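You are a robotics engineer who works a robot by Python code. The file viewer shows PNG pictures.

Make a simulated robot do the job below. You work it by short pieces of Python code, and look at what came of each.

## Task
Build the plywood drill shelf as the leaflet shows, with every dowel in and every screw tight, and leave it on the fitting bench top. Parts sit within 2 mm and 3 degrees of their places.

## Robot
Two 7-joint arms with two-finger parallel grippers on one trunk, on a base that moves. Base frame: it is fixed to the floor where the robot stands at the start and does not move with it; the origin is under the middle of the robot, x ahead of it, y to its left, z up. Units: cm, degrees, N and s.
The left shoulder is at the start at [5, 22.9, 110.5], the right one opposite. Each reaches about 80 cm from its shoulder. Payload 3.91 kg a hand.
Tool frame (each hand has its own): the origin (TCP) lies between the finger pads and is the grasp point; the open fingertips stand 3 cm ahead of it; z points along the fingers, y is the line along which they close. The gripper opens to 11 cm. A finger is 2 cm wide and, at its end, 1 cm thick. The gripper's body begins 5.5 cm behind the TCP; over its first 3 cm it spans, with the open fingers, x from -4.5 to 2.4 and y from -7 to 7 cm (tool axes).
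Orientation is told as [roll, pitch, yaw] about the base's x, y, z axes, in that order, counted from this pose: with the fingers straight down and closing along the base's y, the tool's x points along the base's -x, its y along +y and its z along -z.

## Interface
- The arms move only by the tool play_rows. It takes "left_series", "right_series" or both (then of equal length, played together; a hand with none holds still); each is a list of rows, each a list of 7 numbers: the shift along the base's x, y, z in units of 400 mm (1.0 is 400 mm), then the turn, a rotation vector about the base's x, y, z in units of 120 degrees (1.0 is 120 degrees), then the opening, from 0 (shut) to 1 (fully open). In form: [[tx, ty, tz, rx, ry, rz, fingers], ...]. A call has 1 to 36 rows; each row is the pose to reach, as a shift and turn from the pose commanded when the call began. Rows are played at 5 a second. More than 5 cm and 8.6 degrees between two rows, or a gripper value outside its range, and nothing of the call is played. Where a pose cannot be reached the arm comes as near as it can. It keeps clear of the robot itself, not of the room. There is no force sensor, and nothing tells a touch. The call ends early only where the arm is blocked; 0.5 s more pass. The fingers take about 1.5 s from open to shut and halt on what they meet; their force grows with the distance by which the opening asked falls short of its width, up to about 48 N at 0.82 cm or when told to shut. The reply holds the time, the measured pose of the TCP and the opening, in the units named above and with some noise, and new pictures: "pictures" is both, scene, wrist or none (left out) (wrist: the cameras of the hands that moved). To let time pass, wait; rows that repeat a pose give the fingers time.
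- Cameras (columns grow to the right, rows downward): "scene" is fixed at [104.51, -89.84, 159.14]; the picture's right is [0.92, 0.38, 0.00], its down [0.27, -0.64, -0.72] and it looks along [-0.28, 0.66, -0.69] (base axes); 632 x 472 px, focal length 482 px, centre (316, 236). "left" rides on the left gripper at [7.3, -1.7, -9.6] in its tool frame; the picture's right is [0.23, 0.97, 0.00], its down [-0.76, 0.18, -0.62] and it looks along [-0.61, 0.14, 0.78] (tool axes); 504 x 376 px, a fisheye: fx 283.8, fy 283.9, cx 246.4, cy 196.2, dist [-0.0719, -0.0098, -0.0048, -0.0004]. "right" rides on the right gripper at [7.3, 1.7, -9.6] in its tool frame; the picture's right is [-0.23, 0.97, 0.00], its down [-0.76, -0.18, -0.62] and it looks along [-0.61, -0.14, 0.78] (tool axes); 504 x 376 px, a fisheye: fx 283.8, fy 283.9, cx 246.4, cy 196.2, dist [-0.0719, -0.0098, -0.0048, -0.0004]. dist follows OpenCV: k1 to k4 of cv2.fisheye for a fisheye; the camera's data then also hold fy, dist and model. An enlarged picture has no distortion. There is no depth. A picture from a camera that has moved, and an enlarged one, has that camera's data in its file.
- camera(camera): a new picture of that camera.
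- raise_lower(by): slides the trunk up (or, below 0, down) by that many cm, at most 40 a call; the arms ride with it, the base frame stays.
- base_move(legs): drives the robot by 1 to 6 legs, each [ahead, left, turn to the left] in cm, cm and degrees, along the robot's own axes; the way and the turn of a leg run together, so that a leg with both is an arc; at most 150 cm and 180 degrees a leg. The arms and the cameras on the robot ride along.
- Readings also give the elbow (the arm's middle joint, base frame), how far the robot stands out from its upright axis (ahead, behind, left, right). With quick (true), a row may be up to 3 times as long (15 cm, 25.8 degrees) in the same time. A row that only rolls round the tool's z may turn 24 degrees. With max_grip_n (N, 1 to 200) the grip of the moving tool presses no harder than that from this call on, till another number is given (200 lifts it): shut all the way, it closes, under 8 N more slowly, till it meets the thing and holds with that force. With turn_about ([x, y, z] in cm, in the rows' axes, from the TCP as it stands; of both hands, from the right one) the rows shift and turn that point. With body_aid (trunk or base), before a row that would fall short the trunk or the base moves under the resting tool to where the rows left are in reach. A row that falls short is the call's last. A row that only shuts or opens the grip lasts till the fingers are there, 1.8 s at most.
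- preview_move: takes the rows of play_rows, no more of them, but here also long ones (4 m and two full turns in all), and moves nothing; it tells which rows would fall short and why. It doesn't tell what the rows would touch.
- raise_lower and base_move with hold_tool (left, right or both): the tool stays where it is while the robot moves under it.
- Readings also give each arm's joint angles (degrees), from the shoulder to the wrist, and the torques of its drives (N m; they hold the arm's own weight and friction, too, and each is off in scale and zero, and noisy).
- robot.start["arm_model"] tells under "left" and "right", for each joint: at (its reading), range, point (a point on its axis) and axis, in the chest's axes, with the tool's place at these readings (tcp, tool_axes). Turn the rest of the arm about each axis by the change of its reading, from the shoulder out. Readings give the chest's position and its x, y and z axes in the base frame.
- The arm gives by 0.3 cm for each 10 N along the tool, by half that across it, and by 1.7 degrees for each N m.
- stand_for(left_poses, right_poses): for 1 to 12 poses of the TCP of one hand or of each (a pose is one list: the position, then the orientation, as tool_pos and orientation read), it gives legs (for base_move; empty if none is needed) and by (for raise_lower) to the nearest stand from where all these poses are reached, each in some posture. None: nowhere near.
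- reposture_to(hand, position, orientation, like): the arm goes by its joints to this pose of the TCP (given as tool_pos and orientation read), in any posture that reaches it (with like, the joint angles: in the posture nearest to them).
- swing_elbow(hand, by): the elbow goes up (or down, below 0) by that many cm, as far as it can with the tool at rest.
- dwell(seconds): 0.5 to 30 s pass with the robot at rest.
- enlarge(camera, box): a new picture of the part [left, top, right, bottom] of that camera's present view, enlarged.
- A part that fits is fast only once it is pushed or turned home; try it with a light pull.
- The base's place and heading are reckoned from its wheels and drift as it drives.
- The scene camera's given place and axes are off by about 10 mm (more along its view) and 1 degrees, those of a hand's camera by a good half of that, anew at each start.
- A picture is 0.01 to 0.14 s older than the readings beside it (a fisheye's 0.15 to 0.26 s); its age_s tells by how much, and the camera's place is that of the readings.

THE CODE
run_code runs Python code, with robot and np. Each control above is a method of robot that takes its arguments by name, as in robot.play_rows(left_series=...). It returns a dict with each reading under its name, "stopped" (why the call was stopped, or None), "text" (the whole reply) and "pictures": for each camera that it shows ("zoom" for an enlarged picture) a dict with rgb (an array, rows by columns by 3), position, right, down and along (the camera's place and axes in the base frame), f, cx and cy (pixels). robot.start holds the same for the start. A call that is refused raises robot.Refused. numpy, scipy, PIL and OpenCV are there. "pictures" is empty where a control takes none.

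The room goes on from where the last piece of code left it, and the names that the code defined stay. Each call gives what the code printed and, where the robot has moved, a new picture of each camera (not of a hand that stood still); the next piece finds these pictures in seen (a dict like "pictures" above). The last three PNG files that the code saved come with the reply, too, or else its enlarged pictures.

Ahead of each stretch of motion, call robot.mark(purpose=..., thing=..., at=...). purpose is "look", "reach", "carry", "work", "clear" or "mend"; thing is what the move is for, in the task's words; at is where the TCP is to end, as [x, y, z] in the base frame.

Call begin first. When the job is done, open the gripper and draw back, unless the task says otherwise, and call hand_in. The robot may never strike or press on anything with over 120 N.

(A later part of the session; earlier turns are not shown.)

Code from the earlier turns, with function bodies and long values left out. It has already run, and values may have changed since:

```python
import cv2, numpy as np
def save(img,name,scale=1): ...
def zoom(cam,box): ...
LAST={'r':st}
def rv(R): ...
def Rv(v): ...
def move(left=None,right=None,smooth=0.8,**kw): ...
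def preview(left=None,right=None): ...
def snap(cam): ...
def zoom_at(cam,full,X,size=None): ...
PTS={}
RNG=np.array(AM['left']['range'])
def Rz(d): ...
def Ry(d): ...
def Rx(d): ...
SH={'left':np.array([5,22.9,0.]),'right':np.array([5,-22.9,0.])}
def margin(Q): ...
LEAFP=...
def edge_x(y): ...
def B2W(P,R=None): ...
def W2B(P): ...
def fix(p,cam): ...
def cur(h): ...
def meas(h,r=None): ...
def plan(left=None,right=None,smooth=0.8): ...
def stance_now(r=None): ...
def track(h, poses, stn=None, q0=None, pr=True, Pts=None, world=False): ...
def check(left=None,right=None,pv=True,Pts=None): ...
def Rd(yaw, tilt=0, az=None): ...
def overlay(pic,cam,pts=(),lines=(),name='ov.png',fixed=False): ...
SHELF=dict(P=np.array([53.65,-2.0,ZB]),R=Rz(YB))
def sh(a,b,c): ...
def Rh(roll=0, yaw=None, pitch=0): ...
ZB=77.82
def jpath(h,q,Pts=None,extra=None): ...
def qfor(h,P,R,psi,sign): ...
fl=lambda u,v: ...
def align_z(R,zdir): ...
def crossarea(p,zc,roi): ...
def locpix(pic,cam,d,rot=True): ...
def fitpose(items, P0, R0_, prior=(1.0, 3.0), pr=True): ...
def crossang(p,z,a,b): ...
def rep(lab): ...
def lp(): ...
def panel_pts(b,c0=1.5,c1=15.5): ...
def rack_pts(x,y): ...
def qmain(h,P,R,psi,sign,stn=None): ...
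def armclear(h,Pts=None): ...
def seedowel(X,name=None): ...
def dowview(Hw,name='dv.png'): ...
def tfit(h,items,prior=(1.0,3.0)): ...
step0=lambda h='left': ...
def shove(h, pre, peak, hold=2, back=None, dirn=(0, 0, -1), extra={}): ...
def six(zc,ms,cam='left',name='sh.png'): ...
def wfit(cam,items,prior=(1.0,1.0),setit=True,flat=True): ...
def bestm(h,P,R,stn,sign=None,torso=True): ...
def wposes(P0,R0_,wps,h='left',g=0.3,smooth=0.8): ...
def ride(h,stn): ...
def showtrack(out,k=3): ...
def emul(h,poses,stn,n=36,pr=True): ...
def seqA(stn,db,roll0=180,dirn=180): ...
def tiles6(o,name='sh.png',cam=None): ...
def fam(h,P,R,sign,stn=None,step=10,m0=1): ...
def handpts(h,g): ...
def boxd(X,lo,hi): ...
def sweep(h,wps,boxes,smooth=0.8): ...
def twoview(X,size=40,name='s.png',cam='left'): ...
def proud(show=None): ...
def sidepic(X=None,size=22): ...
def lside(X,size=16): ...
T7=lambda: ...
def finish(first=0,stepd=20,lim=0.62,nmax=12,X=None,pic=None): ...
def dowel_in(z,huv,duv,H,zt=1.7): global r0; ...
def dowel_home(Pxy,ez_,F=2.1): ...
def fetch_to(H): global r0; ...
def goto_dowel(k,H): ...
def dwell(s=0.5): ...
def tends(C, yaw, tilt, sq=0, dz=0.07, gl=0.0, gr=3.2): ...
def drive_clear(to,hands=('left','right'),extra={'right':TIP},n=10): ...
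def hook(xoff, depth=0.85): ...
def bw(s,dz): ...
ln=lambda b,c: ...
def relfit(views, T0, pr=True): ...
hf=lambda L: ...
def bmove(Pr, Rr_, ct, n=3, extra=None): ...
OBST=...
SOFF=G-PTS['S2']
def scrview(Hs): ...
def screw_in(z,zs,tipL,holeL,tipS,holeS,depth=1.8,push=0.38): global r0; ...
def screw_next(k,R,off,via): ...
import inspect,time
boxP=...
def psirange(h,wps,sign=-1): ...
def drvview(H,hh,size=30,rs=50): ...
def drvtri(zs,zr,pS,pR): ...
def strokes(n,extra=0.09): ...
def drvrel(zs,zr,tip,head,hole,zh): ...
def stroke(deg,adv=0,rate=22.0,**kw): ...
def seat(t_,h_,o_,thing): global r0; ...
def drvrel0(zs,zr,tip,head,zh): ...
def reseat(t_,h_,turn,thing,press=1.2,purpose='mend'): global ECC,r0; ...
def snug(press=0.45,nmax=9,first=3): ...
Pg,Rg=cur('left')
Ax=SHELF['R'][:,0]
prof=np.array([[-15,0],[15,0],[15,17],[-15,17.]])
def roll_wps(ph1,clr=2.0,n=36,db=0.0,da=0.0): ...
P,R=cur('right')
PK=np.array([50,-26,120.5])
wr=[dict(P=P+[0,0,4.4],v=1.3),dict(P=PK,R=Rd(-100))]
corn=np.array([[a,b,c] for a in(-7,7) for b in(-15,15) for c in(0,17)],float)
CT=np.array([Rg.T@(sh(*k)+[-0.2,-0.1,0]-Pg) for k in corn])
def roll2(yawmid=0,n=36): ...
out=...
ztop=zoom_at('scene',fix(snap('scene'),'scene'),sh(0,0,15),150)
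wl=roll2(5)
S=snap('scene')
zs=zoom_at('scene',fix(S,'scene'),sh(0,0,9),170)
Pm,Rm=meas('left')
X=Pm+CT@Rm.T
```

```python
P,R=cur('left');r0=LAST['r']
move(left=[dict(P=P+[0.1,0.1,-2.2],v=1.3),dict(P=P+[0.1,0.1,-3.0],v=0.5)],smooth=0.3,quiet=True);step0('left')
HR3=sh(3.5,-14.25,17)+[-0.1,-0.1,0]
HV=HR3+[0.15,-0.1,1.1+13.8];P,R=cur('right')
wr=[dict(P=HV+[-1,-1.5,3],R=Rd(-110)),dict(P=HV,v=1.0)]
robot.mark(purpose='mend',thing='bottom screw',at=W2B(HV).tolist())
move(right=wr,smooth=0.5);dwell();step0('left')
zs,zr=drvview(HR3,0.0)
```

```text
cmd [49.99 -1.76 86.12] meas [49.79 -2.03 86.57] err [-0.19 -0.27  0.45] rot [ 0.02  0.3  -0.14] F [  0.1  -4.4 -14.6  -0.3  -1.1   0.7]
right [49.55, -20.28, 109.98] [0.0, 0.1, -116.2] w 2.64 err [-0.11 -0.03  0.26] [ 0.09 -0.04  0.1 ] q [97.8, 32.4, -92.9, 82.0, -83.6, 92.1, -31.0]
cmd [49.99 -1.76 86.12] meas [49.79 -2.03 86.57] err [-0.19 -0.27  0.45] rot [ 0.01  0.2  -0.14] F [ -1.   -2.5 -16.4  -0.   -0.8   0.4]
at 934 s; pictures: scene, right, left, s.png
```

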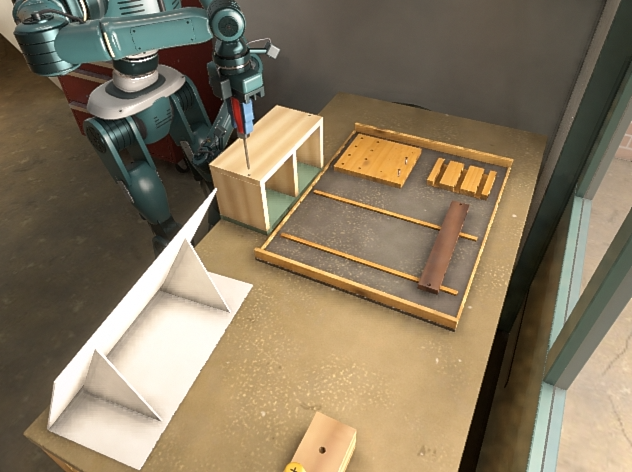

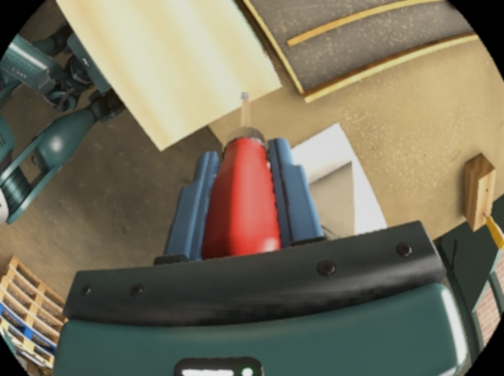

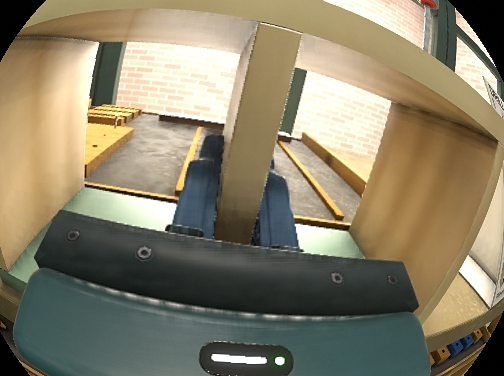

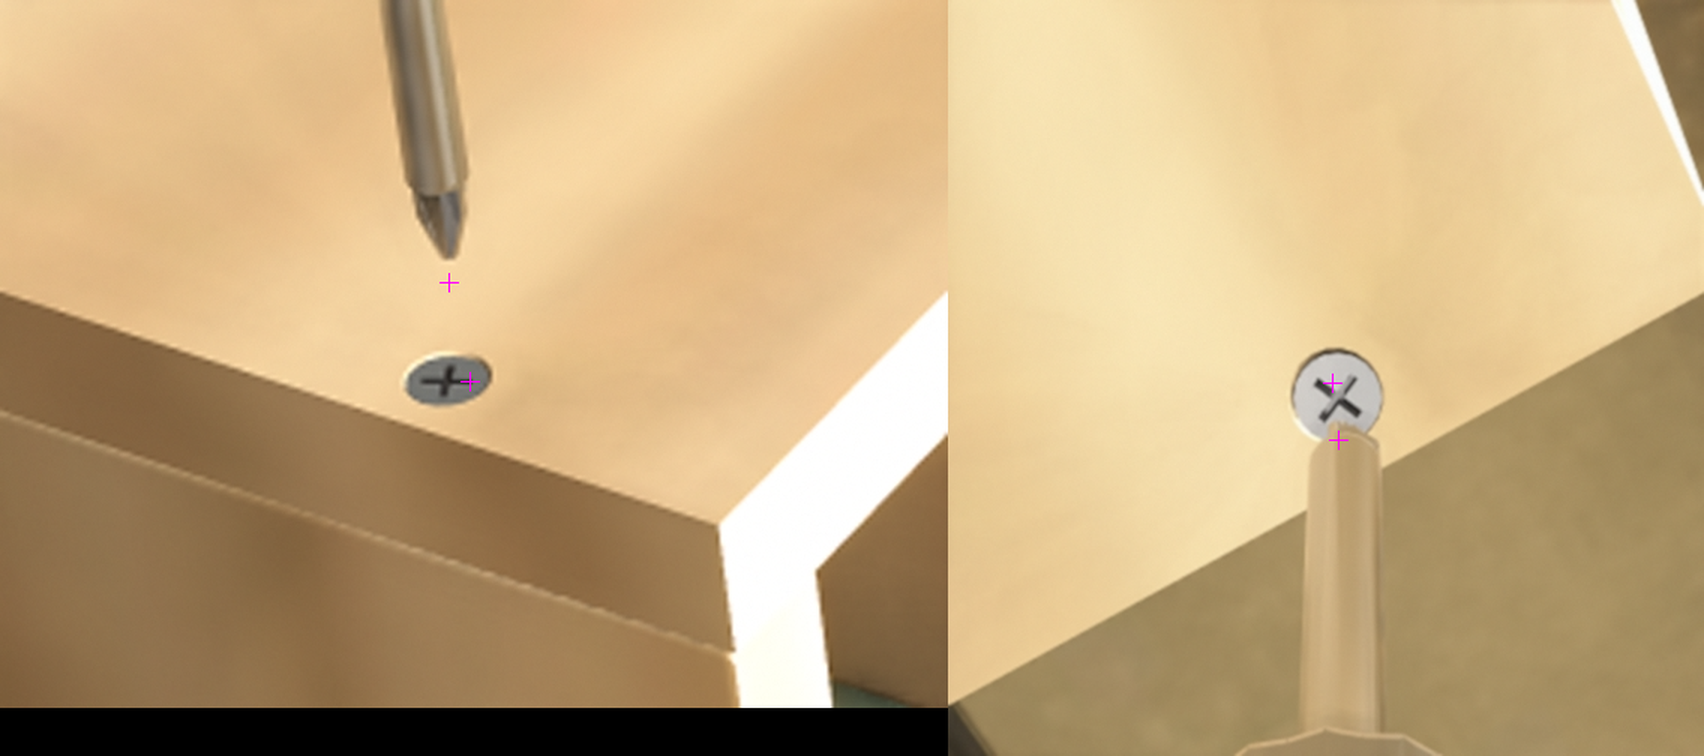

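```python
t_,h_,o_=drvrel0(zs,zr,((450,258),(1341,425)),((447,380),(1338,397)),94.82)
reseat(t_,h_,-29,'bottom screw',press=1.55)
rep('seated')
zs,zr=drvview(HR3+[-0.2,0,0],0.0,size=22,rs=36)
```

```text
arm-world [ 0.17 -0.08  0.  ] err [0. 0. 0. 0.] tip in tool [ 0.15  0.01 13.84] head-hole [ 0. -0.  0.] head-tip [-0.13 -0.15 -1.34]
cmd [ 56.14 -16.76 106.48] meas [ 56.16 -16.59 108.17] err [0.02 0.17 1.69] rot [-0.07 -0.21  0.9 ] F [  1.6   1.  -28.9   0.2  -0.6  -0.4]
tip below head top 0.49
seated t 936.8 z 108.17 err [0.02 0.17 1.69] rot [-0.07 -0.21  0.9 ] J7 -60.7 T7 0.37 w 2.64
at 937 s; pictures: scene, right, s.png
```

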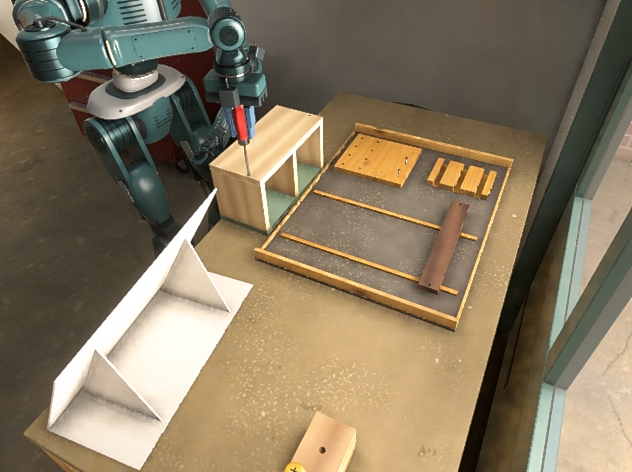

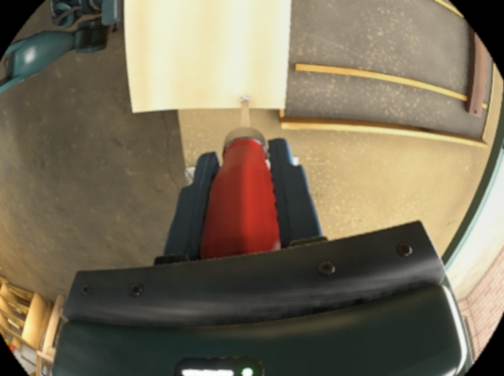

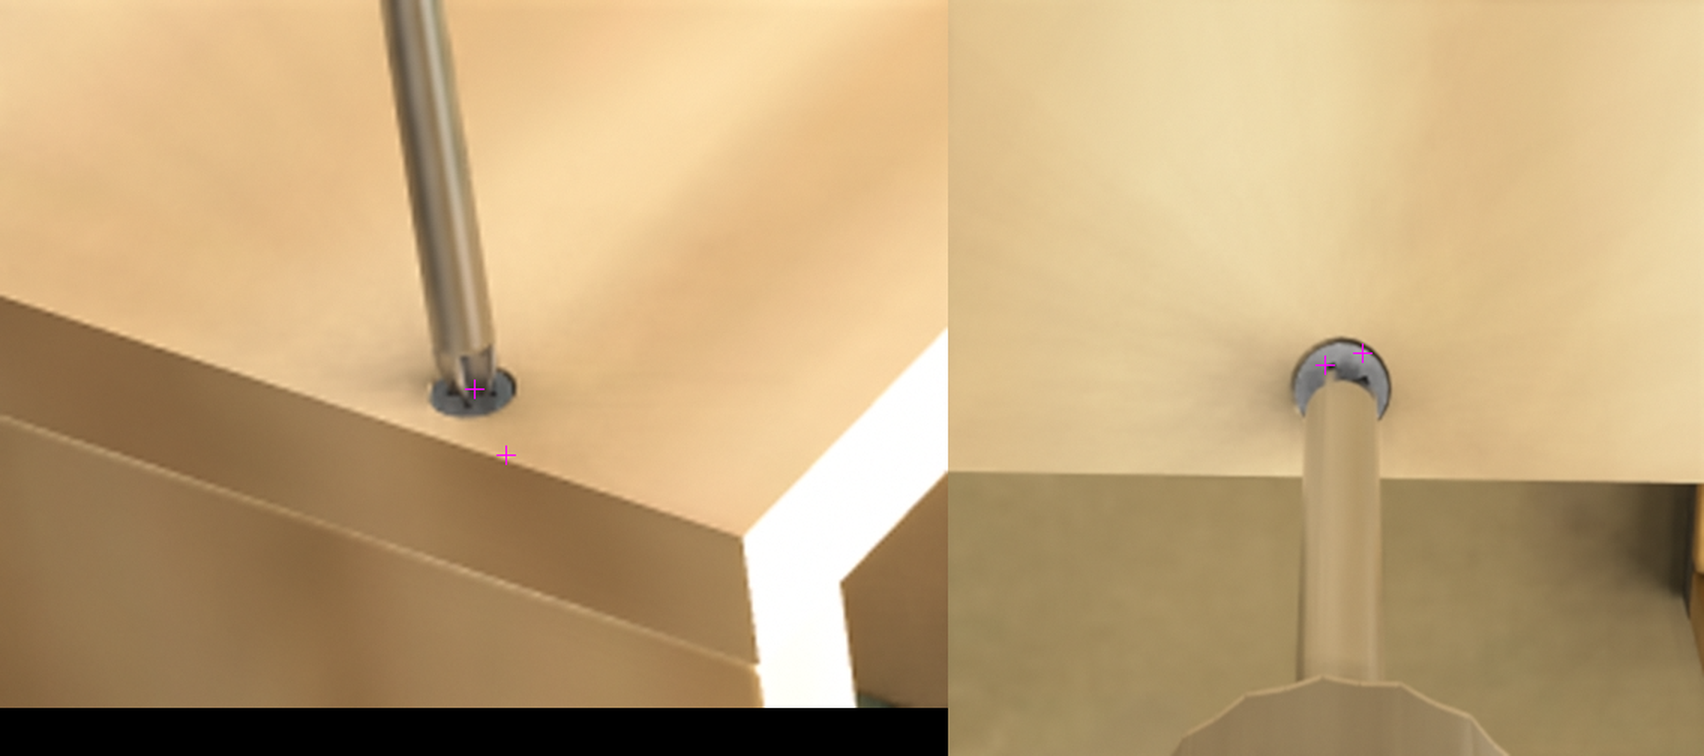

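```python
def lag():
    return float(rv(meas('right')[1]@cur('right')[1].T)[2])
def snug(press=0.25,nmax=6,d=4):
    tot=0
    for i in range(nmax):
        stroke(d,press if i==0 else 0,rate=1.0);tot+=d;a=(T7(),lag());dwell();b=(T7(),lag())
        est=(a[0]+b[0])/4+(a[1]+b[1])/4/1.92;print(tot,'T7',a[0],b[0],'lag',round(a[1],1),round(b[1],1),'est',round(est,2),'J7',LAST['r']['right_joint angles'][6],'z',meas('right')[0][2].round(2))
        if est>0.95: break
snug()
```

```text
4 T7 1.03 0.84 lag 2.3 1.9 est 1.01 J7 -57.7 z 108.16
at 939 s; pictures: scene
```

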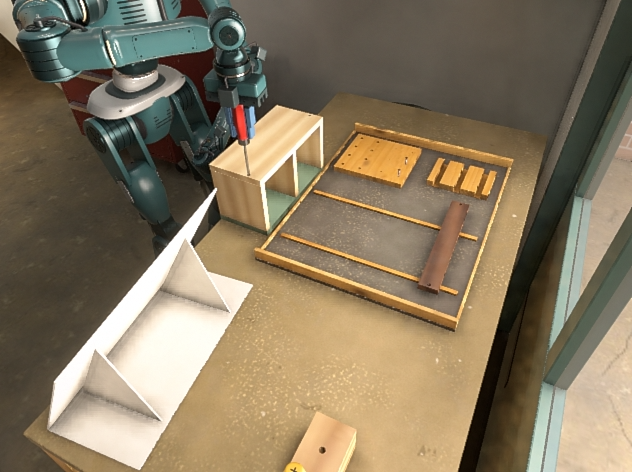

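```python
snug(press=0,nmax=1)
stroke(-2,0,rate=10)
P,R=cur('right');HL3=sh(3.5,14.25,17)+[-0.1,-0.1,0]
HV=HL3+[-0.45,-0.15,1.2+13.8]
wr=[dict(P=P+[0,0,4.0],v=1.3),dict(P=P+[1,14,6],R=Rd(-80)),dict(P=HV+[0,-1.5,1.5],R=Rd(-70)),dict(P=HV,v=1.0)]
robot.mark(purpose='mend',thing='bottom screw',at=W2B(HV).tolist())
move(right=wr,smooth=0.5);dwell()
zs,zr=drvview(HL3,0.0)
```

```text
4 T7 0.07 0.88 lag 1.6 2.0 est 0.71 J7 -53.5 z 108.16
right [54.28, 7.63, 109.92] [0.0, -0.3, -76.3] w 2.67 err [ 0.05 -0.16  0.1 ] [-0.29 -0.07  0.  ] q [97.2, -12.4, -91.2, 52.3, -83.0, 92.3, -55.8]
at 945 s; pictures: scene, right, s.png
```

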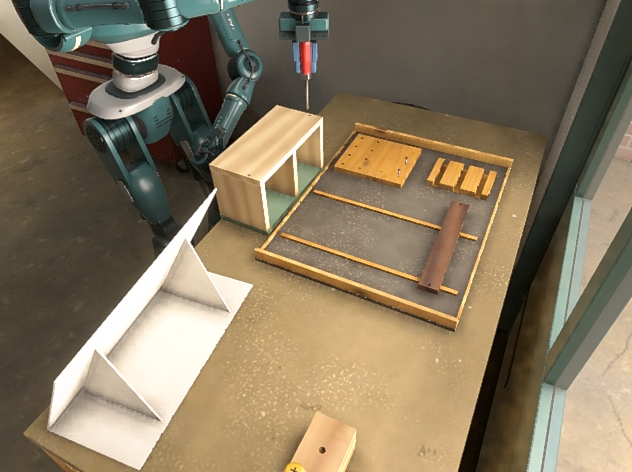

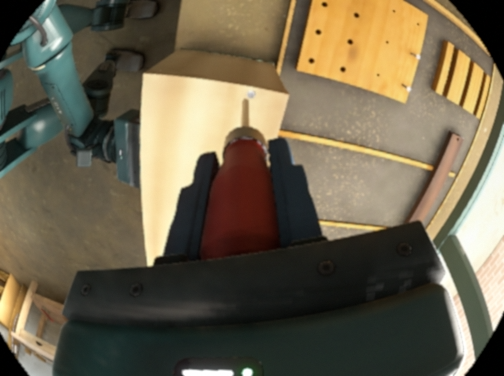

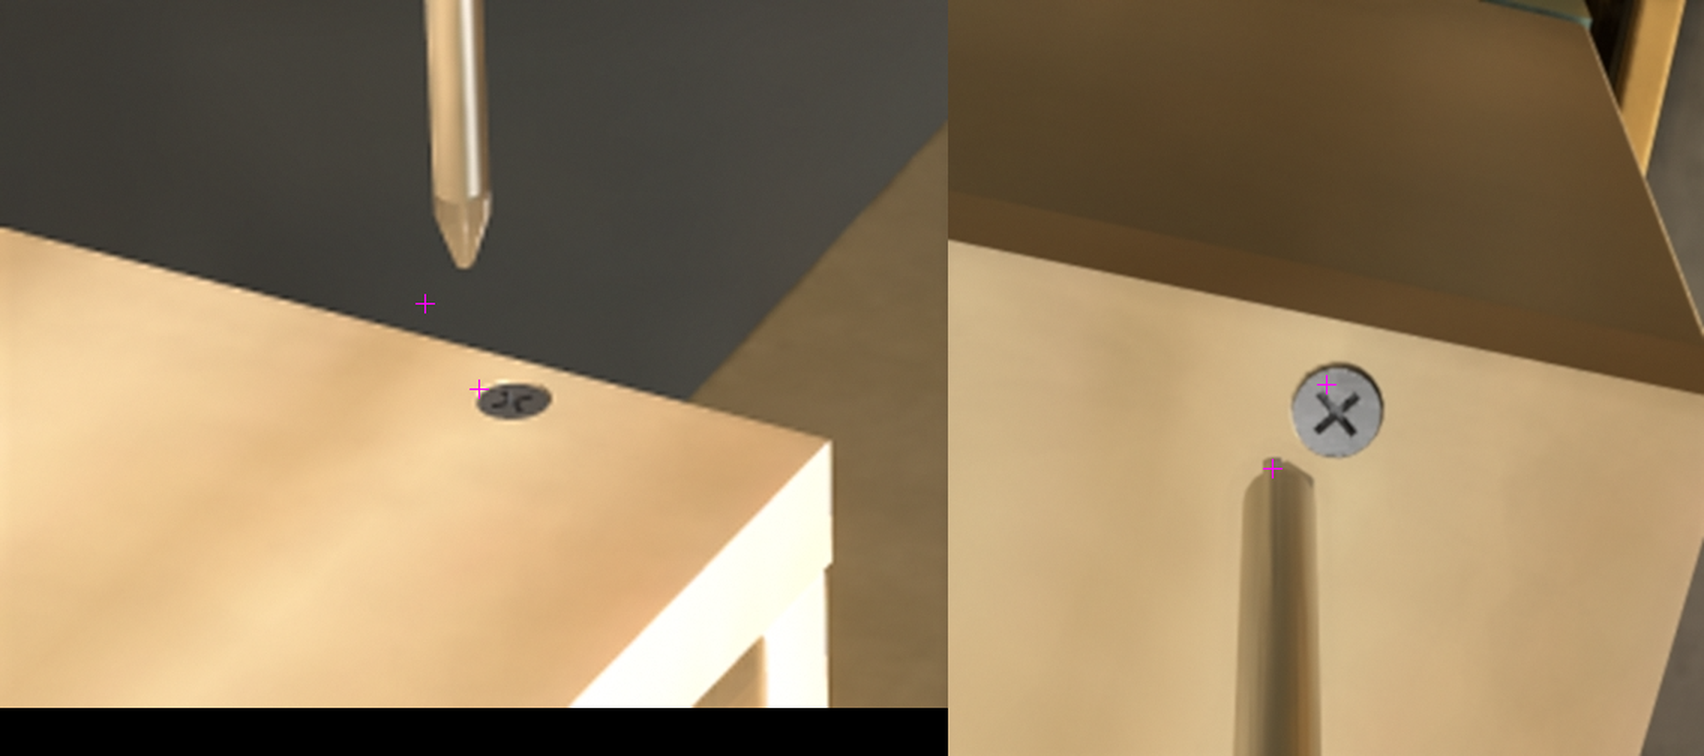

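```python
t_,h_,o_=drvrel0(zs,zr,((464,267),(1279,461)),((513,401),(1337,412)),94.82)
reseat(t_,h_,-19,'bottom screw',press=1.6)
rep('seated')
dep=108.2-meas('right')[0][2]
if dep>-0.12:
    pa=zoom('right',[225,75,265,115])['rgb'];snug(press=0.2,nmax=5);pb=zoom('right',[225,75,265,115])['rgb'];save(np.concatenate([pa,pb],1),'g.png',1.5)
zs,zr=drvview(HL3+[0.2,0,0],0.0,size=22,rs=36)
```

```text
arm-world [-0.34 -0.12  0.  ] err [0.01 0.01 0.   0.  ] tip in tool [ 0.15  0.04 13.61] head-hole [-0.  0.  0.] head-tip [ 0.52 -0.02 -1.51]
cmd [ 58.24  11.77 106.36] meas [ 58.08  11.71 108.25] err [-0.16 -0.07  1.89] rot [-0.19 -0.41 -0.1 ] F [  1.9   4.  -33.1  -0.4  -0.   -0. ]
tip below head top 0.19
seated t 947.2 z 108.25 err [-0.16 -0.07  1.89] rot [-0.19 -0.41 -0.1 ] J7 -75.9 T7 -0.04 w 2.67
4 T7 0.58 0.39 lag 1.7 1.4 est 0.65 J7 -73.4 z 108.25
8 T7 0.71 0.71 lag 1.6 1.5 est 0.76 J7 -69.4 z 108.23
12 T7 0.92 0.83 lag 1.8 1.7 est 0.89 J7 -65.6 z 108.28
16 T7 0.95 0.8 lag 2.2 1.9 est 0.97 J7 -61.6 z 108.27
at 954 s; pictures: scene, right, g.png, s.png
```

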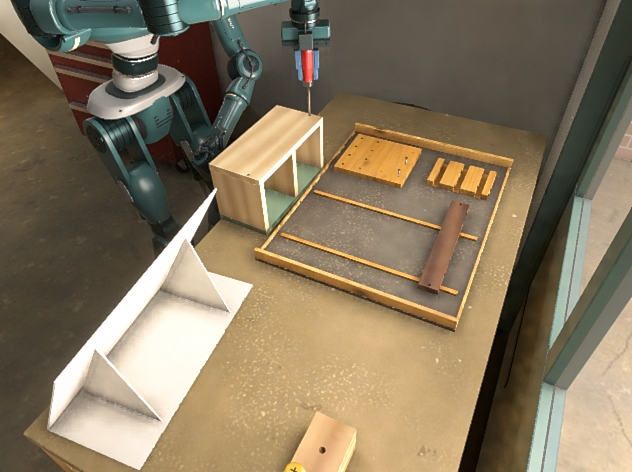

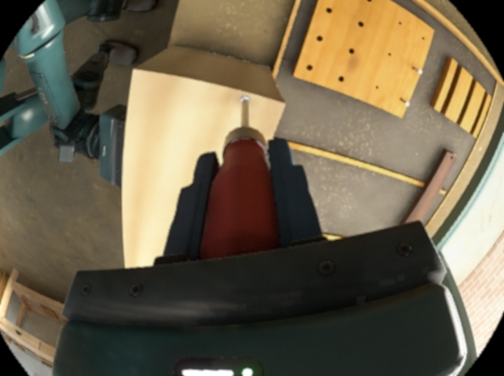

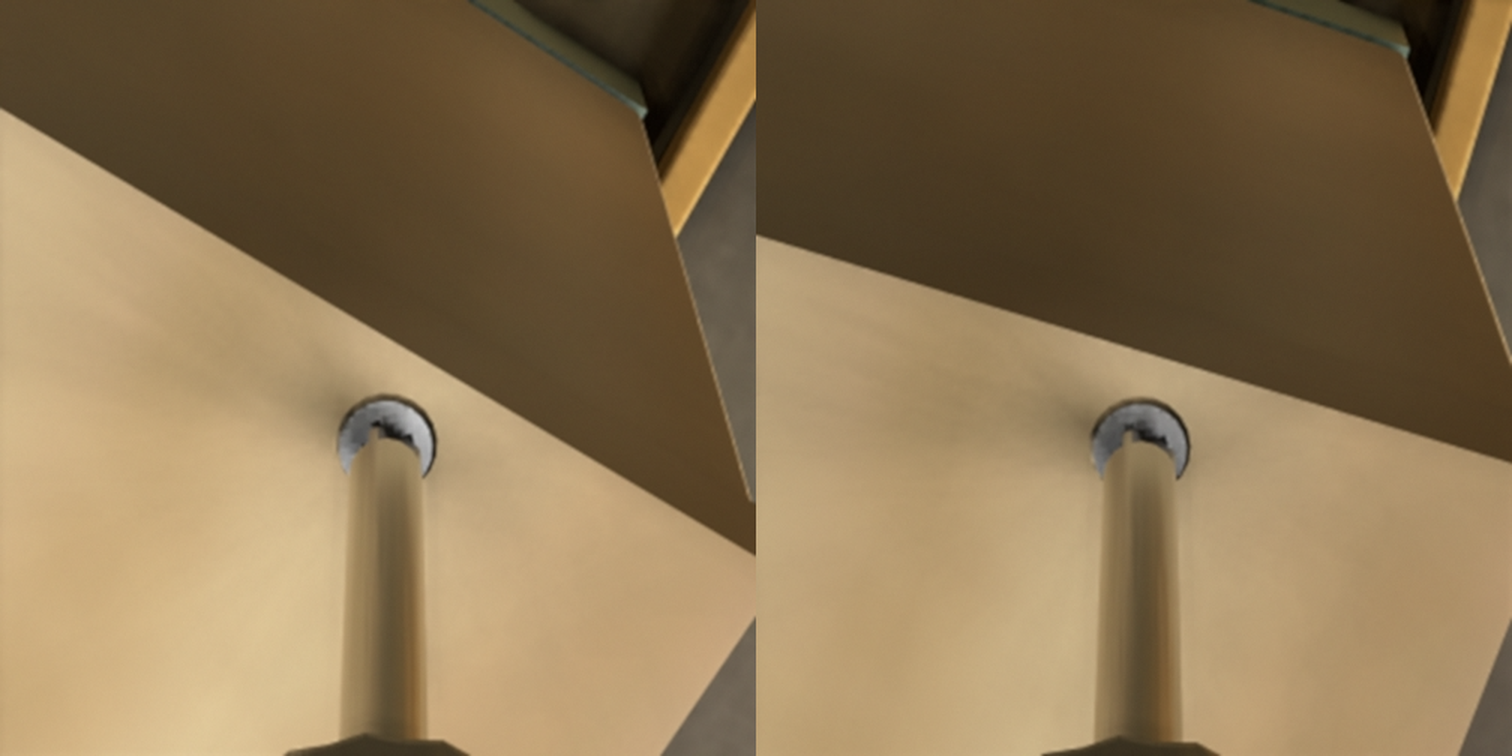

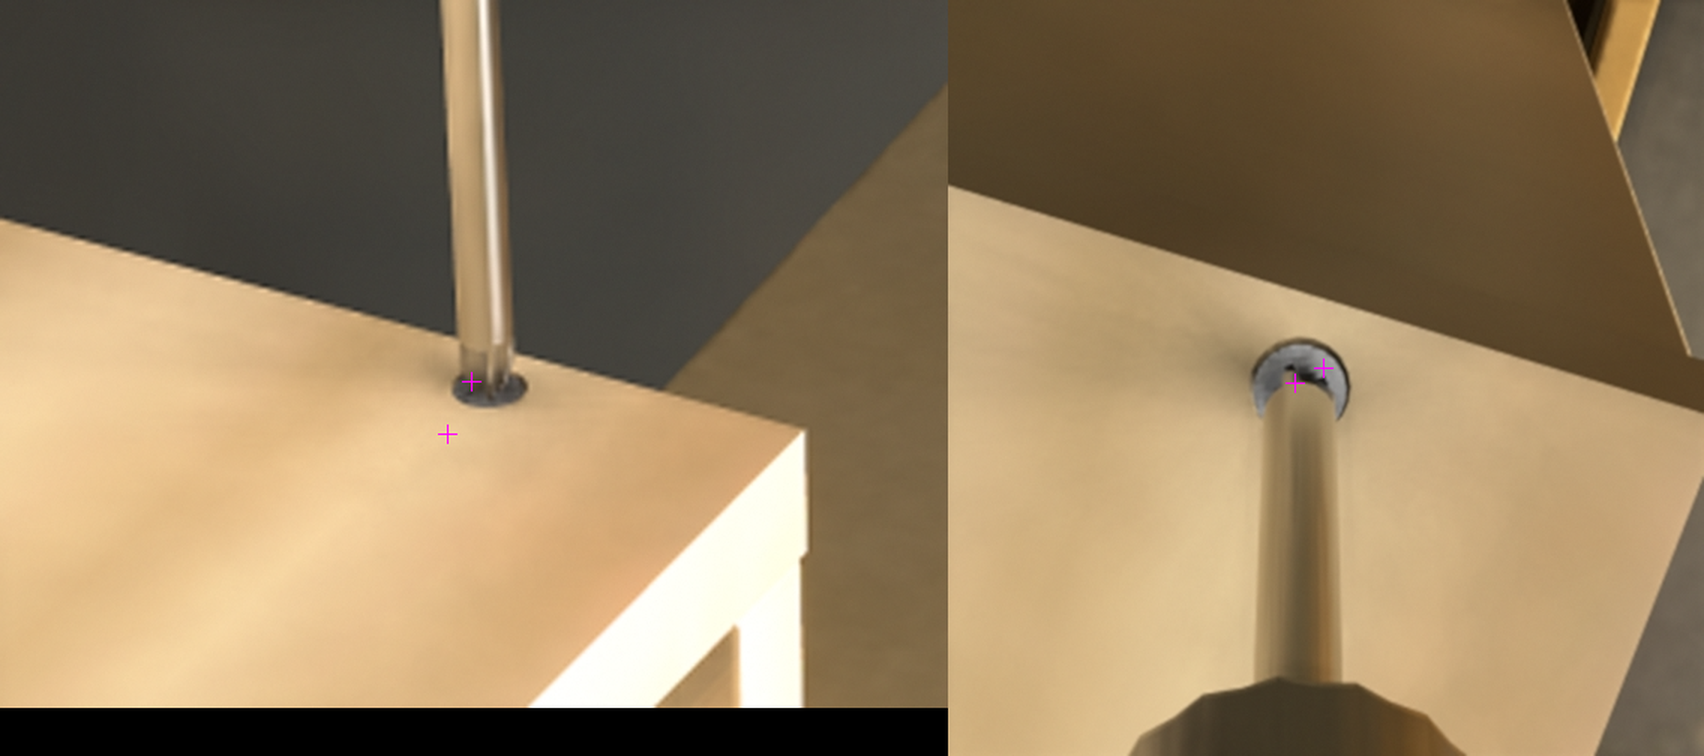

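```python
snug(press=0,nmax=1)
stroke(-2,0,rate=10)
# where the shelf stands now, from the scene camera
S=snap('scene');Sf=fix(S,'scene');ms=[(7,15,17),(7,-15,17),(-7,-15,17),(-7,15,17),(7,-15,0),(7,15,0)]
zc=[zoom_at('scene',Sf,sh(*m),36) for m in ms];six(zc,ms,'scene')
```

```text
4 T7 1.12 1.02 lag 2.2 2.0 est 1.08 J7 -57.7 z 108.27
at 957 s; pictures: scene, right, sh.png
```

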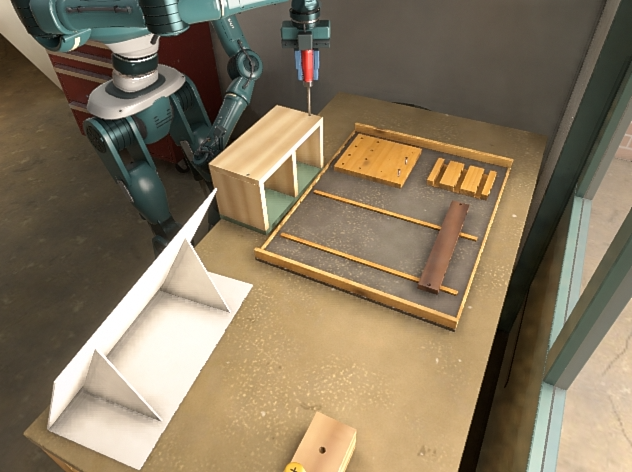

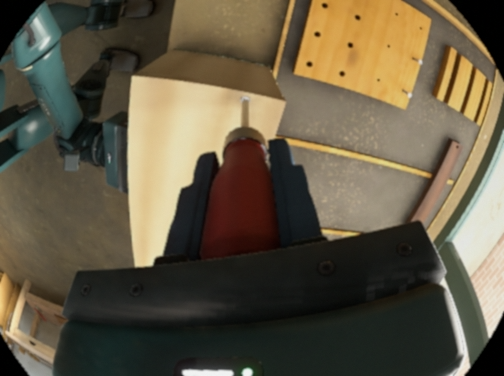

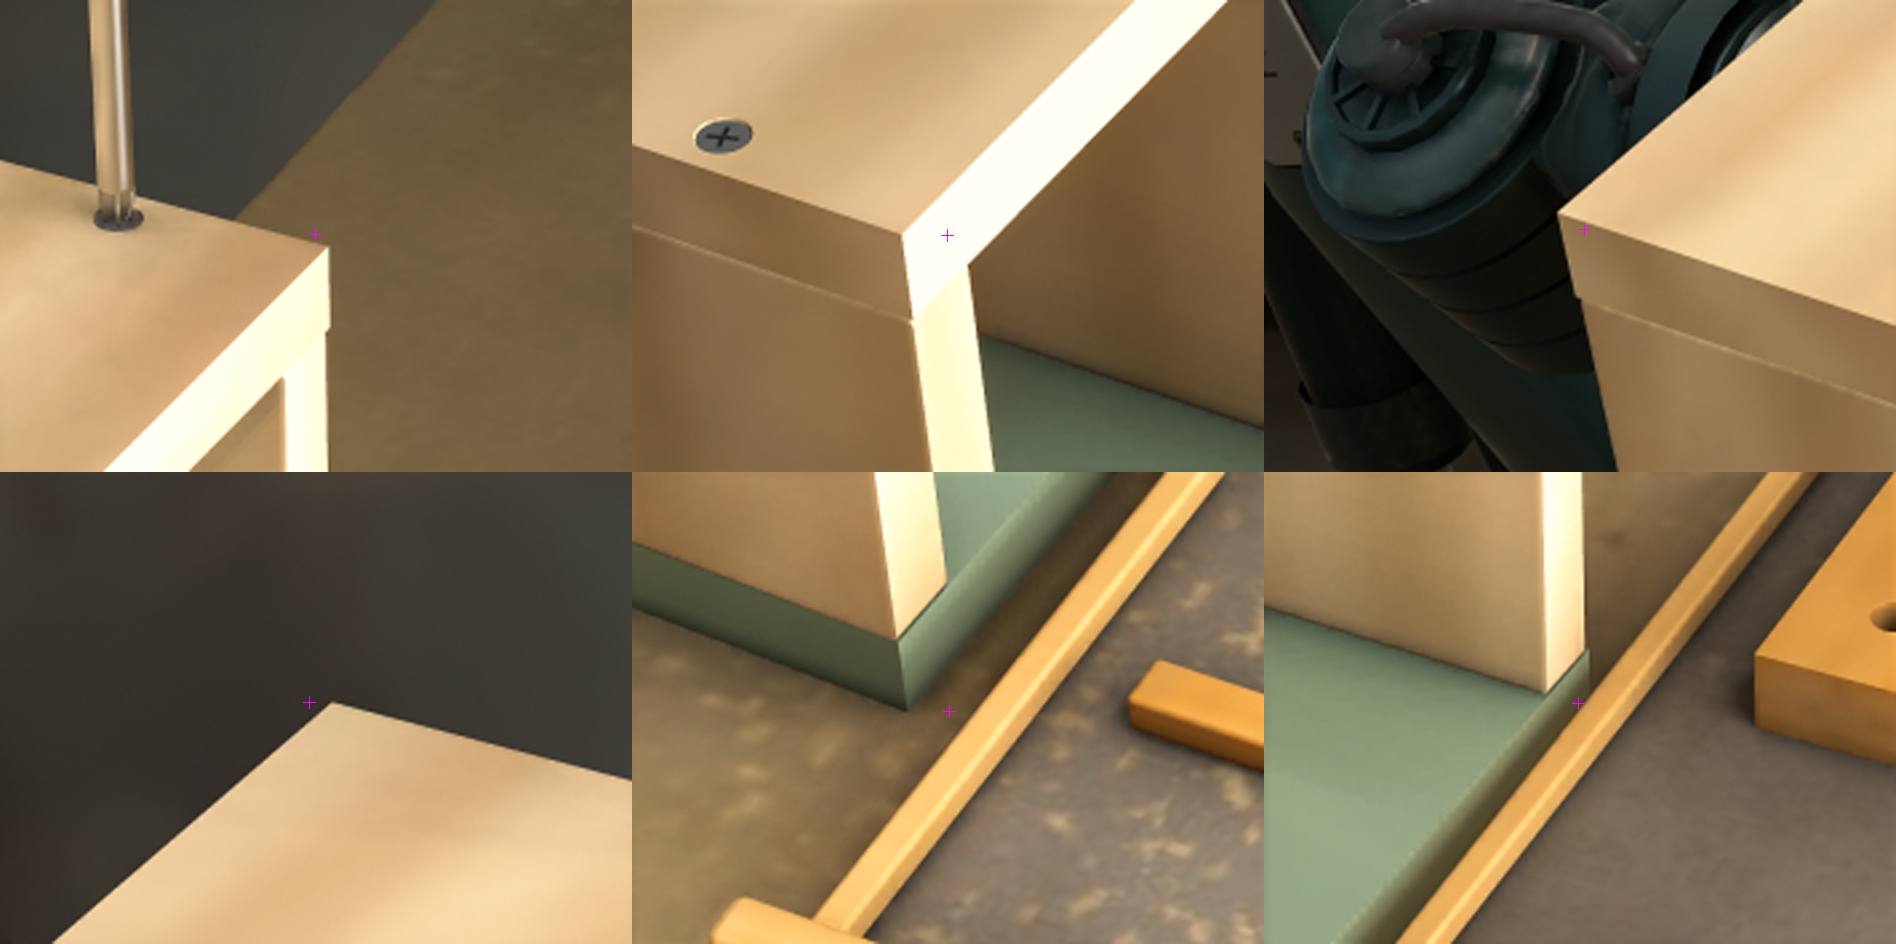

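```python
px=[(329,246),(902-632,234),(1559-1264,213),(332,703-472),(907-632,712-472)]
Pn,Rn=wfit('scene',[(z_,p_,m_) for z_,p_,m_ in zip(zc,px,ms)])
SHELF['P']=np.r_[Pn[:2],ZB];YS=float(rv(Rn)[2]);SHELF['R']=Rz(YS);print(SHELF['P'],YS)
print({k:PTS[k].round(2).tolist() for k in ['W_L','W_R','WcFL','WcFR','WcNL','WcNR','S3','S4']},SOFF)
import itertools
def Rback(p,roll=0): return Rh(roll,YS+180,p)
def laypose(p,roll,s):   # s: 0 upright .. 1 lying
    return Rv(SHELF['R'][:,1]*(-90*s))@Rback(p,roll)
RC=(PTS['W_L']+PTS['W_R'])/2;print(RC)
res=[]
for y,hd,cz in itertools.product((-10,-4,2,8,14,20),(-55,-65,-75,-85),(108,114,120)):
    stn=(edge_x(y)-30.2,y,hd,cz);o=[]
    for p in (25,):
        G=sh(3.8,0,8.5);R_=Rback(p)
        o.append(min(bestm('left',G,R_,stn,-1)[0],bestm('left',G-8*R_[:,2],R_,stn,-1)[0]))
        o.append(bestm('left',sh(0,0,11),laypose(p,0,1),stn,-1)[0])
    t=None
    for tl in (0,3,6,9,12):
        m=bestm('left',np.r_[RC[:2],82.3],Rd(-92.4,tl,-2.4),stn,-1)[0]
        if m>8: t=tl;break
    res.append((stn,np.round(o),t))
for a in res:
    if a[1].min()>3 and a[2] is not None: print(np.round(a[0],1).tolist(),a[1],a[2])
```

```text
fit d [-0.05 -0.13  0.06 -0.05 -0.01 -1.78] rms mm 0.08 sd [0.04 0.08 0.05 0.06 0.08 0.05]
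pose [53.64 -2.06 77.88] [-0.05 -0.02 -5.94]
[53.64 -2.06 77.82] -5.940013194484207
{'W_L': [100.98, 7.44, 80.88], 'W_R': [99.79, -21.07, 80.88], 'WcFL': [103.25, 8.03, 80.88], 'WcFR': [101.93, -21.94, 80.88], 'WcNL': [98.94, 8.23, 80.87], 'WcNR': [97.54, -21.8, 80.88], 'S3': [83.35, 13.75, 82.5], 'S4': [83.74, 19.73, 82.5]} [-0.2   0.19  1.87]
[100.39  -6.82  80.88]
at 957 s; pictures: none, as the robot has not moved
```

```python
for a in res:
    if a[0][3]==114 or a[1].min()>3: print(np.round(a[0],1).tolist(),a[1],a[2],end=' | ')
print();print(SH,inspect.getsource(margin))
print(robot.start['arm_model']['left'] if False else [(j['range']) for j in robot.start['arm_model']['left']['joints']] if 'joints' in robot.start['arm_model']['left'] else list(robot.start['arm_model']['left'].keys()))
```

```text
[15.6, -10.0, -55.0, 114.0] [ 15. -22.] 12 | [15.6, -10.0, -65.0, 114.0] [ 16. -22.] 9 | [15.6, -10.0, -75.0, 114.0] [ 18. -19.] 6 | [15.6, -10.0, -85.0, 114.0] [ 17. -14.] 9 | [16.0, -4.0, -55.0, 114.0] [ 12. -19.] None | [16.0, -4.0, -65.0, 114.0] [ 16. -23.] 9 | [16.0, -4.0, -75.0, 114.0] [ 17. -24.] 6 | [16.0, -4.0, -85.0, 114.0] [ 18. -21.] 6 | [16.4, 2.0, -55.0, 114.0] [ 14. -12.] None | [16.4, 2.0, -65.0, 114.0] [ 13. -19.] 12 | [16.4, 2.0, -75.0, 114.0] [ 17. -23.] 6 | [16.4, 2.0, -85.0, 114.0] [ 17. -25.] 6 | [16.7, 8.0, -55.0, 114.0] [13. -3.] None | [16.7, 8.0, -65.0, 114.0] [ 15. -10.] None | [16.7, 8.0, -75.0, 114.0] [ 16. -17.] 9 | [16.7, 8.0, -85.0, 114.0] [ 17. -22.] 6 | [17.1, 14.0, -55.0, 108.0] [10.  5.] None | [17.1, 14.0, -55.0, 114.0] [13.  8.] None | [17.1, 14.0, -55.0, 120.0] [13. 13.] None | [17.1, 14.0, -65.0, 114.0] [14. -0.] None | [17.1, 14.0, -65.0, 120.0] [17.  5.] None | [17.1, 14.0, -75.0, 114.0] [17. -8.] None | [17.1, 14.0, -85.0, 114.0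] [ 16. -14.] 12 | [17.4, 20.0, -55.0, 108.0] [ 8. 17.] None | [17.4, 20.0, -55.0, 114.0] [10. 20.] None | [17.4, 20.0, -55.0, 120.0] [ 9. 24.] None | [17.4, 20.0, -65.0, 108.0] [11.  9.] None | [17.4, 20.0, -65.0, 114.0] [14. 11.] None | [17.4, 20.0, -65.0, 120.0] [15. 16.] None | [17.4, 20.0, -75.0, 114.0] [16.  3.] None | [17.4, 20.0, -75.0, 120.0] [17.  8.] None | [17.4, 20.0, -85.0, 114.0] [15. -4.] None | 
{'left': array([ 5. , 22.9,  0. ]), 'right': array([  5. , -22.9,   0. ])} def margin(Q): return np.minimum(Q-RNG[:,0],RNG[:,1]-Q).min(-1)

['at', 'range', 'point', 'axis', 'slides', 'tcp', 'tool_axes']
at 957 s; pictures: none, as the robot has not moved
```

```python
YR=-2.4
def Rrail(tx,ty,flip=0):   # closing across the rail; leaning outward by tx and toward -y by ty
    return Rz(YR)@Ry(-tx)@Rd(-90+flip,ty,-90)
print(Rrail(5,30).round(2))
t0=time.time();res=[]
for y,hd in itertools.product((8,12,16,20,24),(-65,-75,-85)):
    st=lambda cz:(edge_x(y)-30.2,y,hd,cz);o={}
    for p in (10,25):
        G=sh(3.8,0,8.5);R_=Rback(p)
        a=min(bestm('left',G,R_,st(122),-1)[0],bestm('left',G-8*R_[:,2],R_,st(122),-1)[0])
        o[p]=[round(a)]+[round(bestm('left',sh(0,db,13),laypose(p,0,1),st(122),-1)[0]) for db in (0,-7)]
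    t=[]
    for ty,dy in ((25,0),(35,0),(35,5)):
        tt=None
        for tl in (0,3,6,9,12):
            R_=Rrail(tl,ty);G=np.r_[RC[:2],79.9]+Rz(YR)@[0,dy,0]-2.0*R_[:,2]
            if max(bestm('left',G,R_,st(cz),-1)[0] for cz in (106,))>8: tt=tl;break
        t.append(tt)
    print((y,hd),o,t)
print(time.time()-t0)
```

```text
[[ 0.08  1.    0.05]
 [ 0.86 -0.04 -0.5 ]
 [-0.5   0.09 -0.86]]
(8, -65) {10: [4, -1, 9], 25: [18, -3, 7]} [6, 6, 6]
(8, -75) {10: [6, -7, 2], 25: [20, -9, 0]} [3, 3, 3]
(8, -85) {10: [7, -10, -4], 25: [11, -13, -6]} [3, 3, 3]
(12, -65) {10: [2, 5, 16], 25: [17, 2, 14]} [9, 6, 6]
(12, -75) {10: [5, -2, 8], 25: [20, -4, 7]} [3, 3, 3]
(12, -85) {10: [6, -7, 2], 25: [17, -9, 0]} [3, 3, 3]
(16, -65) {10: [-2, 11, 23], 25: [16, 9, 21]} [12, 9, 6]
(16, -75) {10: [4, 4, 15], 25: [18, 2, 14]} [6, 6, 3]
(16, -85) {10: [5, -2, 8], 25: [20, -4, 6]} [3, 3, 3]
(20, -65) {10: [-99, 18, 32], 25: [15, 16, 28]} [None, 12, 9]
(20, -75) {10: [1, 10, 23], 25: [18, 8, 21]} [9, 6, 3]
(20, -85) {10: [4, 4, 15], 25: [18, 2, 13]} [6, 3, 3]
(24, -65) {10: [-99, 26, 37], 25: [11, 24, 30]} [None, None, 12]
(24, -75) {10: [-7, 17, 31], 25: [16, 16, 26]} [12, 9, 6]
(24, -85) {10: [1, 10, 23], 25: [18, 8, 21]} [9, 6, 3]
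1.3042423725128174
at 957 s; pictures: none, as the robot has not moved
```

```python
S1=(edge_x(20)-30.6,20,-76,120)
P,R=cur('left');Ax=SHELF['R'][:,0]
wl_ret=[dict(P=P+[0,0,0.3],g=0.36,n=3),dict(P=P-8.5*Ax+[0,0,1.0],R=Rh(0,-8,-3),v=3),dict(P=[40,-3,98],R=Rh(0,-30,22)),dict(P=[44,-4,106],R=Rh(0,-45,40))]
sweep('left',wl_ret,boxP);out=track('left',plan(left=wl_ret)['left'],Pts=LEAFP);preview(left=wl_ret);qe=out[-1][0]
s0=stance_now();Q=Rz(S1[2]-s0[2]);Pe=np.array([S1[0],S1[1],S1[3]])+Q@(np.array(wl_ret[-1]['P'])-np.array([s0[0],s0[1],s0[3]]));Re=Q@wl_ret[-1]['R'];print(Pe)
def sweepw(h,ps,boxes):
    o=[]
    for P_,R_,g_ in ps:
        X=P_+np.concatenate(handpts(h,g_))@R_.T;o.append(round(float(min(boxd(X,*bx) for bx in boxes)),1))
    print('sweep',o)
for p in (20,25):
    Rb_=Rback(p);G=sh(3.9,0,8.5);PG=G-9*Rb_[:,2]
    wl=[dict(P=[40,-14,107],R=Rh(0,-130,55)),dict(P=[62,-8,104],R=Rh(0,-165,45)),dict(P=PG+[1,0,3],R=Rb_),dict(P=PG+Rb_[:,2]),dict(P=G)]
    ps=wposes(Pe,Re,wl,g=0.36);sweepw('left',ps,boxP);out=track('left',ps,stn=S1,q0=qe,Pts=LEAFP,world=True);showtrack(out,3)
```

```text
sweep [-0.5, 0.1, 0.8, 1.1, 1.1, 1.0, 1.4, 2.2, 2.1, 2.1, 2.6, 3.0, 4.1, 6.0, 7.8]
left n 15 min margin 15.3 min clear 25.1 max jump 15 end q [55.0, 17.0, -73.0, 127.0, 21.0, -88.0, -123.0] E [ 42.   33.  107.1] psi -122.0
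every row is in reach
[ 20.56 -19.14 102.09]
sweep [15.9, 13.6, 12.2, 12.1, 10.6, 9.3, 8.5, 8.1, 7.6, 7.1, 6.6, 5.4, 3.5, 1.9, 1.7, 2.5, 2.2, 1.2, 1.2, 1.2]
left n 20 min margin -18.8 min clear 19.7 max jump 92 end q [-84.0, 136.0, 1.0, 75.0, 23.0, 85.0, -167.0] E [ 66.7   4.  120.4] psi -6.0
[22.0, -19.0, 103.0] [57.0, 21.0, -72.0, 130.0, 26.0, -87.0, -125.0] [55.0, -1.0, 104.0] -120.0 25.9 5
[33.0, -16.0, 105.0] [58.0, 45.0, -57.0, 137.0, 58.0, -79.0, -146.0] [65.0, 6.0, 109.0] -114.0 25.2 11
[44.0, -13.0, 106.0] [-20.0, 154.0, -1.0, 132.0, 38.0, 19.0, -109.0] [56.0, 13.0, 145.0] -24.0 20.7 92
[56.0, -10.0, 105.0] [-21.0, 138.0, -16.0, 114.0, 13.0, 46.0, -118.0] [63.0, 16.0, 141.0] -30.0 20.1 10
[63.0, -7.0, 101.0] [-37.0, 127.0, -12.0, 90.0, 6.0, 73.0, -135.0] [68.0, 15.0, 133.0] -30.0 22.9 8
[66.0, -4.0, 93.0] [-74.0, 127.0, 3.0, 64.0, 13.0, 98.0, -155.0] [69.0, 8.0, 123.0] -16.0 26.7 13
[59.0, -3.0, 87.0] [-84.0, 135.0, 1.0, 72.0, 22.0, 89.0, -166.0] [67.0, 5.0, 120.0] -6.0 26.1 8
[58.0, -2.0, 86.0] [-84.0, 136.0, 1.0, 75.0, 23.0, 85.0, -167.0] [67.0, 4.0, 120.0] -6.0 25.7 3
sweep [15.9, 13.7, 12.3, 12.1, 10.8, 9.4, 8.6, 8.2, 7.7, 7.2, 6.8, 5.9, 4.0, 2.2, 1.7, 2.2, 1.9, 1.2, 1.2, 0.9]
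left n 20 min margin -13.5 min clear 19.7 max jump 95 end q [-80.0, 134.0, 1.0, 79.0, 19.0, 79.0, -165.0] E [ 67.2   5.  122. ] psi -10.0
[22.0, -19.0, 103.0] [57.0, 21.0, -72.0, 130.0, 25.0, -87.0, -124.0] [55.0, -1.0, 104.0] -120.0 25.9 5
[33.0, -16.0, 105.0] [58.0, 44.0, -57.0, 137.0, 57.0, -79.0, -145.0] [65.0, 6.0, 109.0] -114.0 25.4 11
[44.0, -13.0, 106.0] [-20.0, 155.0, 1.0, 132.0, 39.0, 17.0, -108.0] [56.0, 13.0, 146.0] -24.0 21.0 95
[55.0, -10.0, 105.0] [-21.0, 139.0, -15.0, 116.0, 14.0, 44.0, -117.0] [63.0, 16.0, 141.0] -30.0 19.9 10
[63.0, -7.0, 102.0] [-34.0, 128.0, -14.0, 93.0, 6.0, 70.0, -134.0] [67.0, 15.0, 135.0] -30.0 22.7 7
[66.0, -4.0, 94.0] [-68.0, 125.0, 3.0, 69.0, 7.0, 92.0, -152.0] [69.0, 10.0, 125.0] -22.0 26.2 12
[59.0, -3.0, 87.0] [-79.0, 132.0, 2.0, 77.0, 16.0, 81.0, -163.0] [68.0, 6.0, 122.0] -12.0 25.8 7
[58.0, -2.0, 86.0] [-80.0, 134.0, 1.0, 79.0, 19.0, 79.0, -165.0] [67.0, 5.0, 122.0] -10.0 25.5 3
at 957 s; pictures: scene
```

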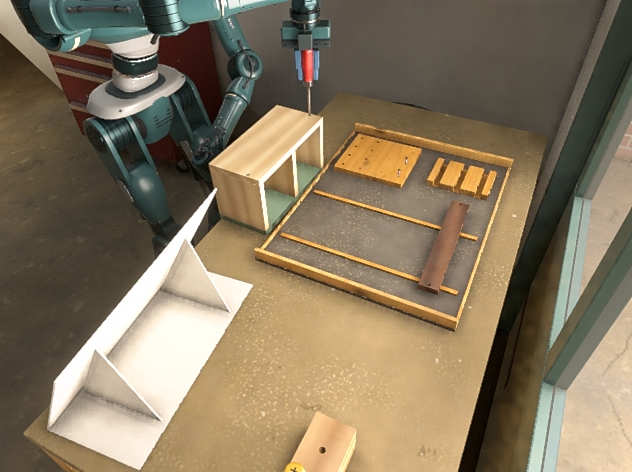

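```python
for roll in (0,180):
    for lab,P_,R_ in (('pre',sh(3.9,0,8.5)-9*Rback(25)[:,2],Rback(25,roll)),('grasp',sh(3.9,0,8.5),Rback(25,roll)),('end',sh(-1.5,-4,10.9),laypose(25,roll,1))):
        print(roll,lab);fam('left',P_,R_,-1,stn=S1,step=20,m0=3)
print(RNG.T)
```

```text
0 pre
   -100.0 [23.0, 62.0, -30.0, 63.0, 124.0, -111.0, 61.0] [68.0, 20.0, 107.0] 4
   -80.0 [41.0, 70.0, -64.0, 63.0, 139.0, -103.0, 54.0] [70.0, 19.0, 111.0] 12
   -60.0 [71.0, 70.0, -109.0, 63.0, 155.0, -97.0, 45.0] [71.0, 17.0, 115.0] 9
   40.0 [91.0, 25.0, 144.0, 63.0, -126.0, -109.0, -3.0] [61.0, -3.0, 119.0] 3
0 grasp
   -120.0 [3.0, 48.0, -4.0, 79.0, 109.0, -110.0, 72.0] [63.0, 23.0, 99.0] 5
   -100.0 [8.0, 60.0, -23.0, 79.0, 123.0, -98.0, 67.0] [67.0, 23.0, 104.0] 17
   -80.0 [27.0, 70.0, -56.0, 79.0, 137.0, -88.0, 58.0] [70.0, 21.0, 110.0] 27
   -60.0 [65.0, 72.0, -108.0, 79.0, 154.0, -81.0, 48.0] [71.0, 18.0, 115.0] 10
   60.0 [82.0, 6.0, 133.0, 79.0, -108.0, -110.0, -15.0] [53.0, -7.0, 115.0] 5
0 end
   160.0 [-2.0, -18.0, 2.0, 130.0, -43.0, -108.0, 45.0] [32.0, 18.0, 90.0] 5
   -100.0 [50.0, 57.0, -78.0, 130.0, 44.0, -107.0, 140.0] [68.0, 12.0, 108.0] 8
   -80.0 [82.0, 55.0, -113.0, 130.0, 54.0, -93.0, 152.0] [69.0, 8.0, 117.0] 14
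   -60.0 [104.0, 44.0, -139.0, 130.0, 61.0, -77.0, 162.0] [66.0, 4.0, 124.0] 8
180 pre
   -100.0 [23.0, 62.0, -30.0, 63.0, 124.0, -111.0, -119.0] [68.0, 20.0, 107.0] 4
   -80.0 [41.0, 70.0, -64.0, 63.0, 139.0, -103.0, -126.0] [70.0, 19.0, 111.0] 12
   -60.0 [71.0, 70.0, -109.0, 63.0, 155.0, -97.0, -135.0] [71.0, 17.0, 115.0] 9
180 grasp
   -120.0 [3.0, 48.0, -4.0, 79.0, 109.0, -110.0, -108.0] [63.0, 23.0, 99.0] 5
   -100.0 [8.0, 60.0, -23.0, 79.0, 123.0, -98.0, -113.0] [67.0, 23.0, 104.0] 17
   -80.0 [27.0, 70.0, -56.0, 79.0, 137.0, -88.0, -122.0] [70.0, 21.0, 110.0] 27
   -60.0 [65.0, 72.0, -108.0, 79.0, 154.0, -81.0, -132.0] [71.0, 18.0, 115.0] 10
   60.0 [82.0, 6.0, 133.0, 79.0, -108.0, -110.0, 165.0] [53.0, -7.0, 115.0] 5
180 end
   160.0 [-2.0, -18.0, 2.0, 130.0, -43.0, -108.0, -135.0] [32.0, 18.0, 90.0] 5
   -100.0 [50.0, 57.0, -78.0, 130.0, 44.0, -107.0, -40.0] [68.0, 12.0, 108.0] 8
   -80.0 [82.0, 55.0, -113.0, 130.0, 54.0, -93.0, -28.0] [69.0, 8.0, 117.0] 14
   -60.0 [104.0, 44.0, -139.0, 130.0, 61.0, -77.0, -18.0] [66.0, 4.0, 124.0] 8
[[ -66.  -23. -147.    2. -164. -115. -172.]
 [ 170.  147.  147.  144.  164.  115.  172.]]
at 957 s; pictures: none, as the robot has not moved
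```

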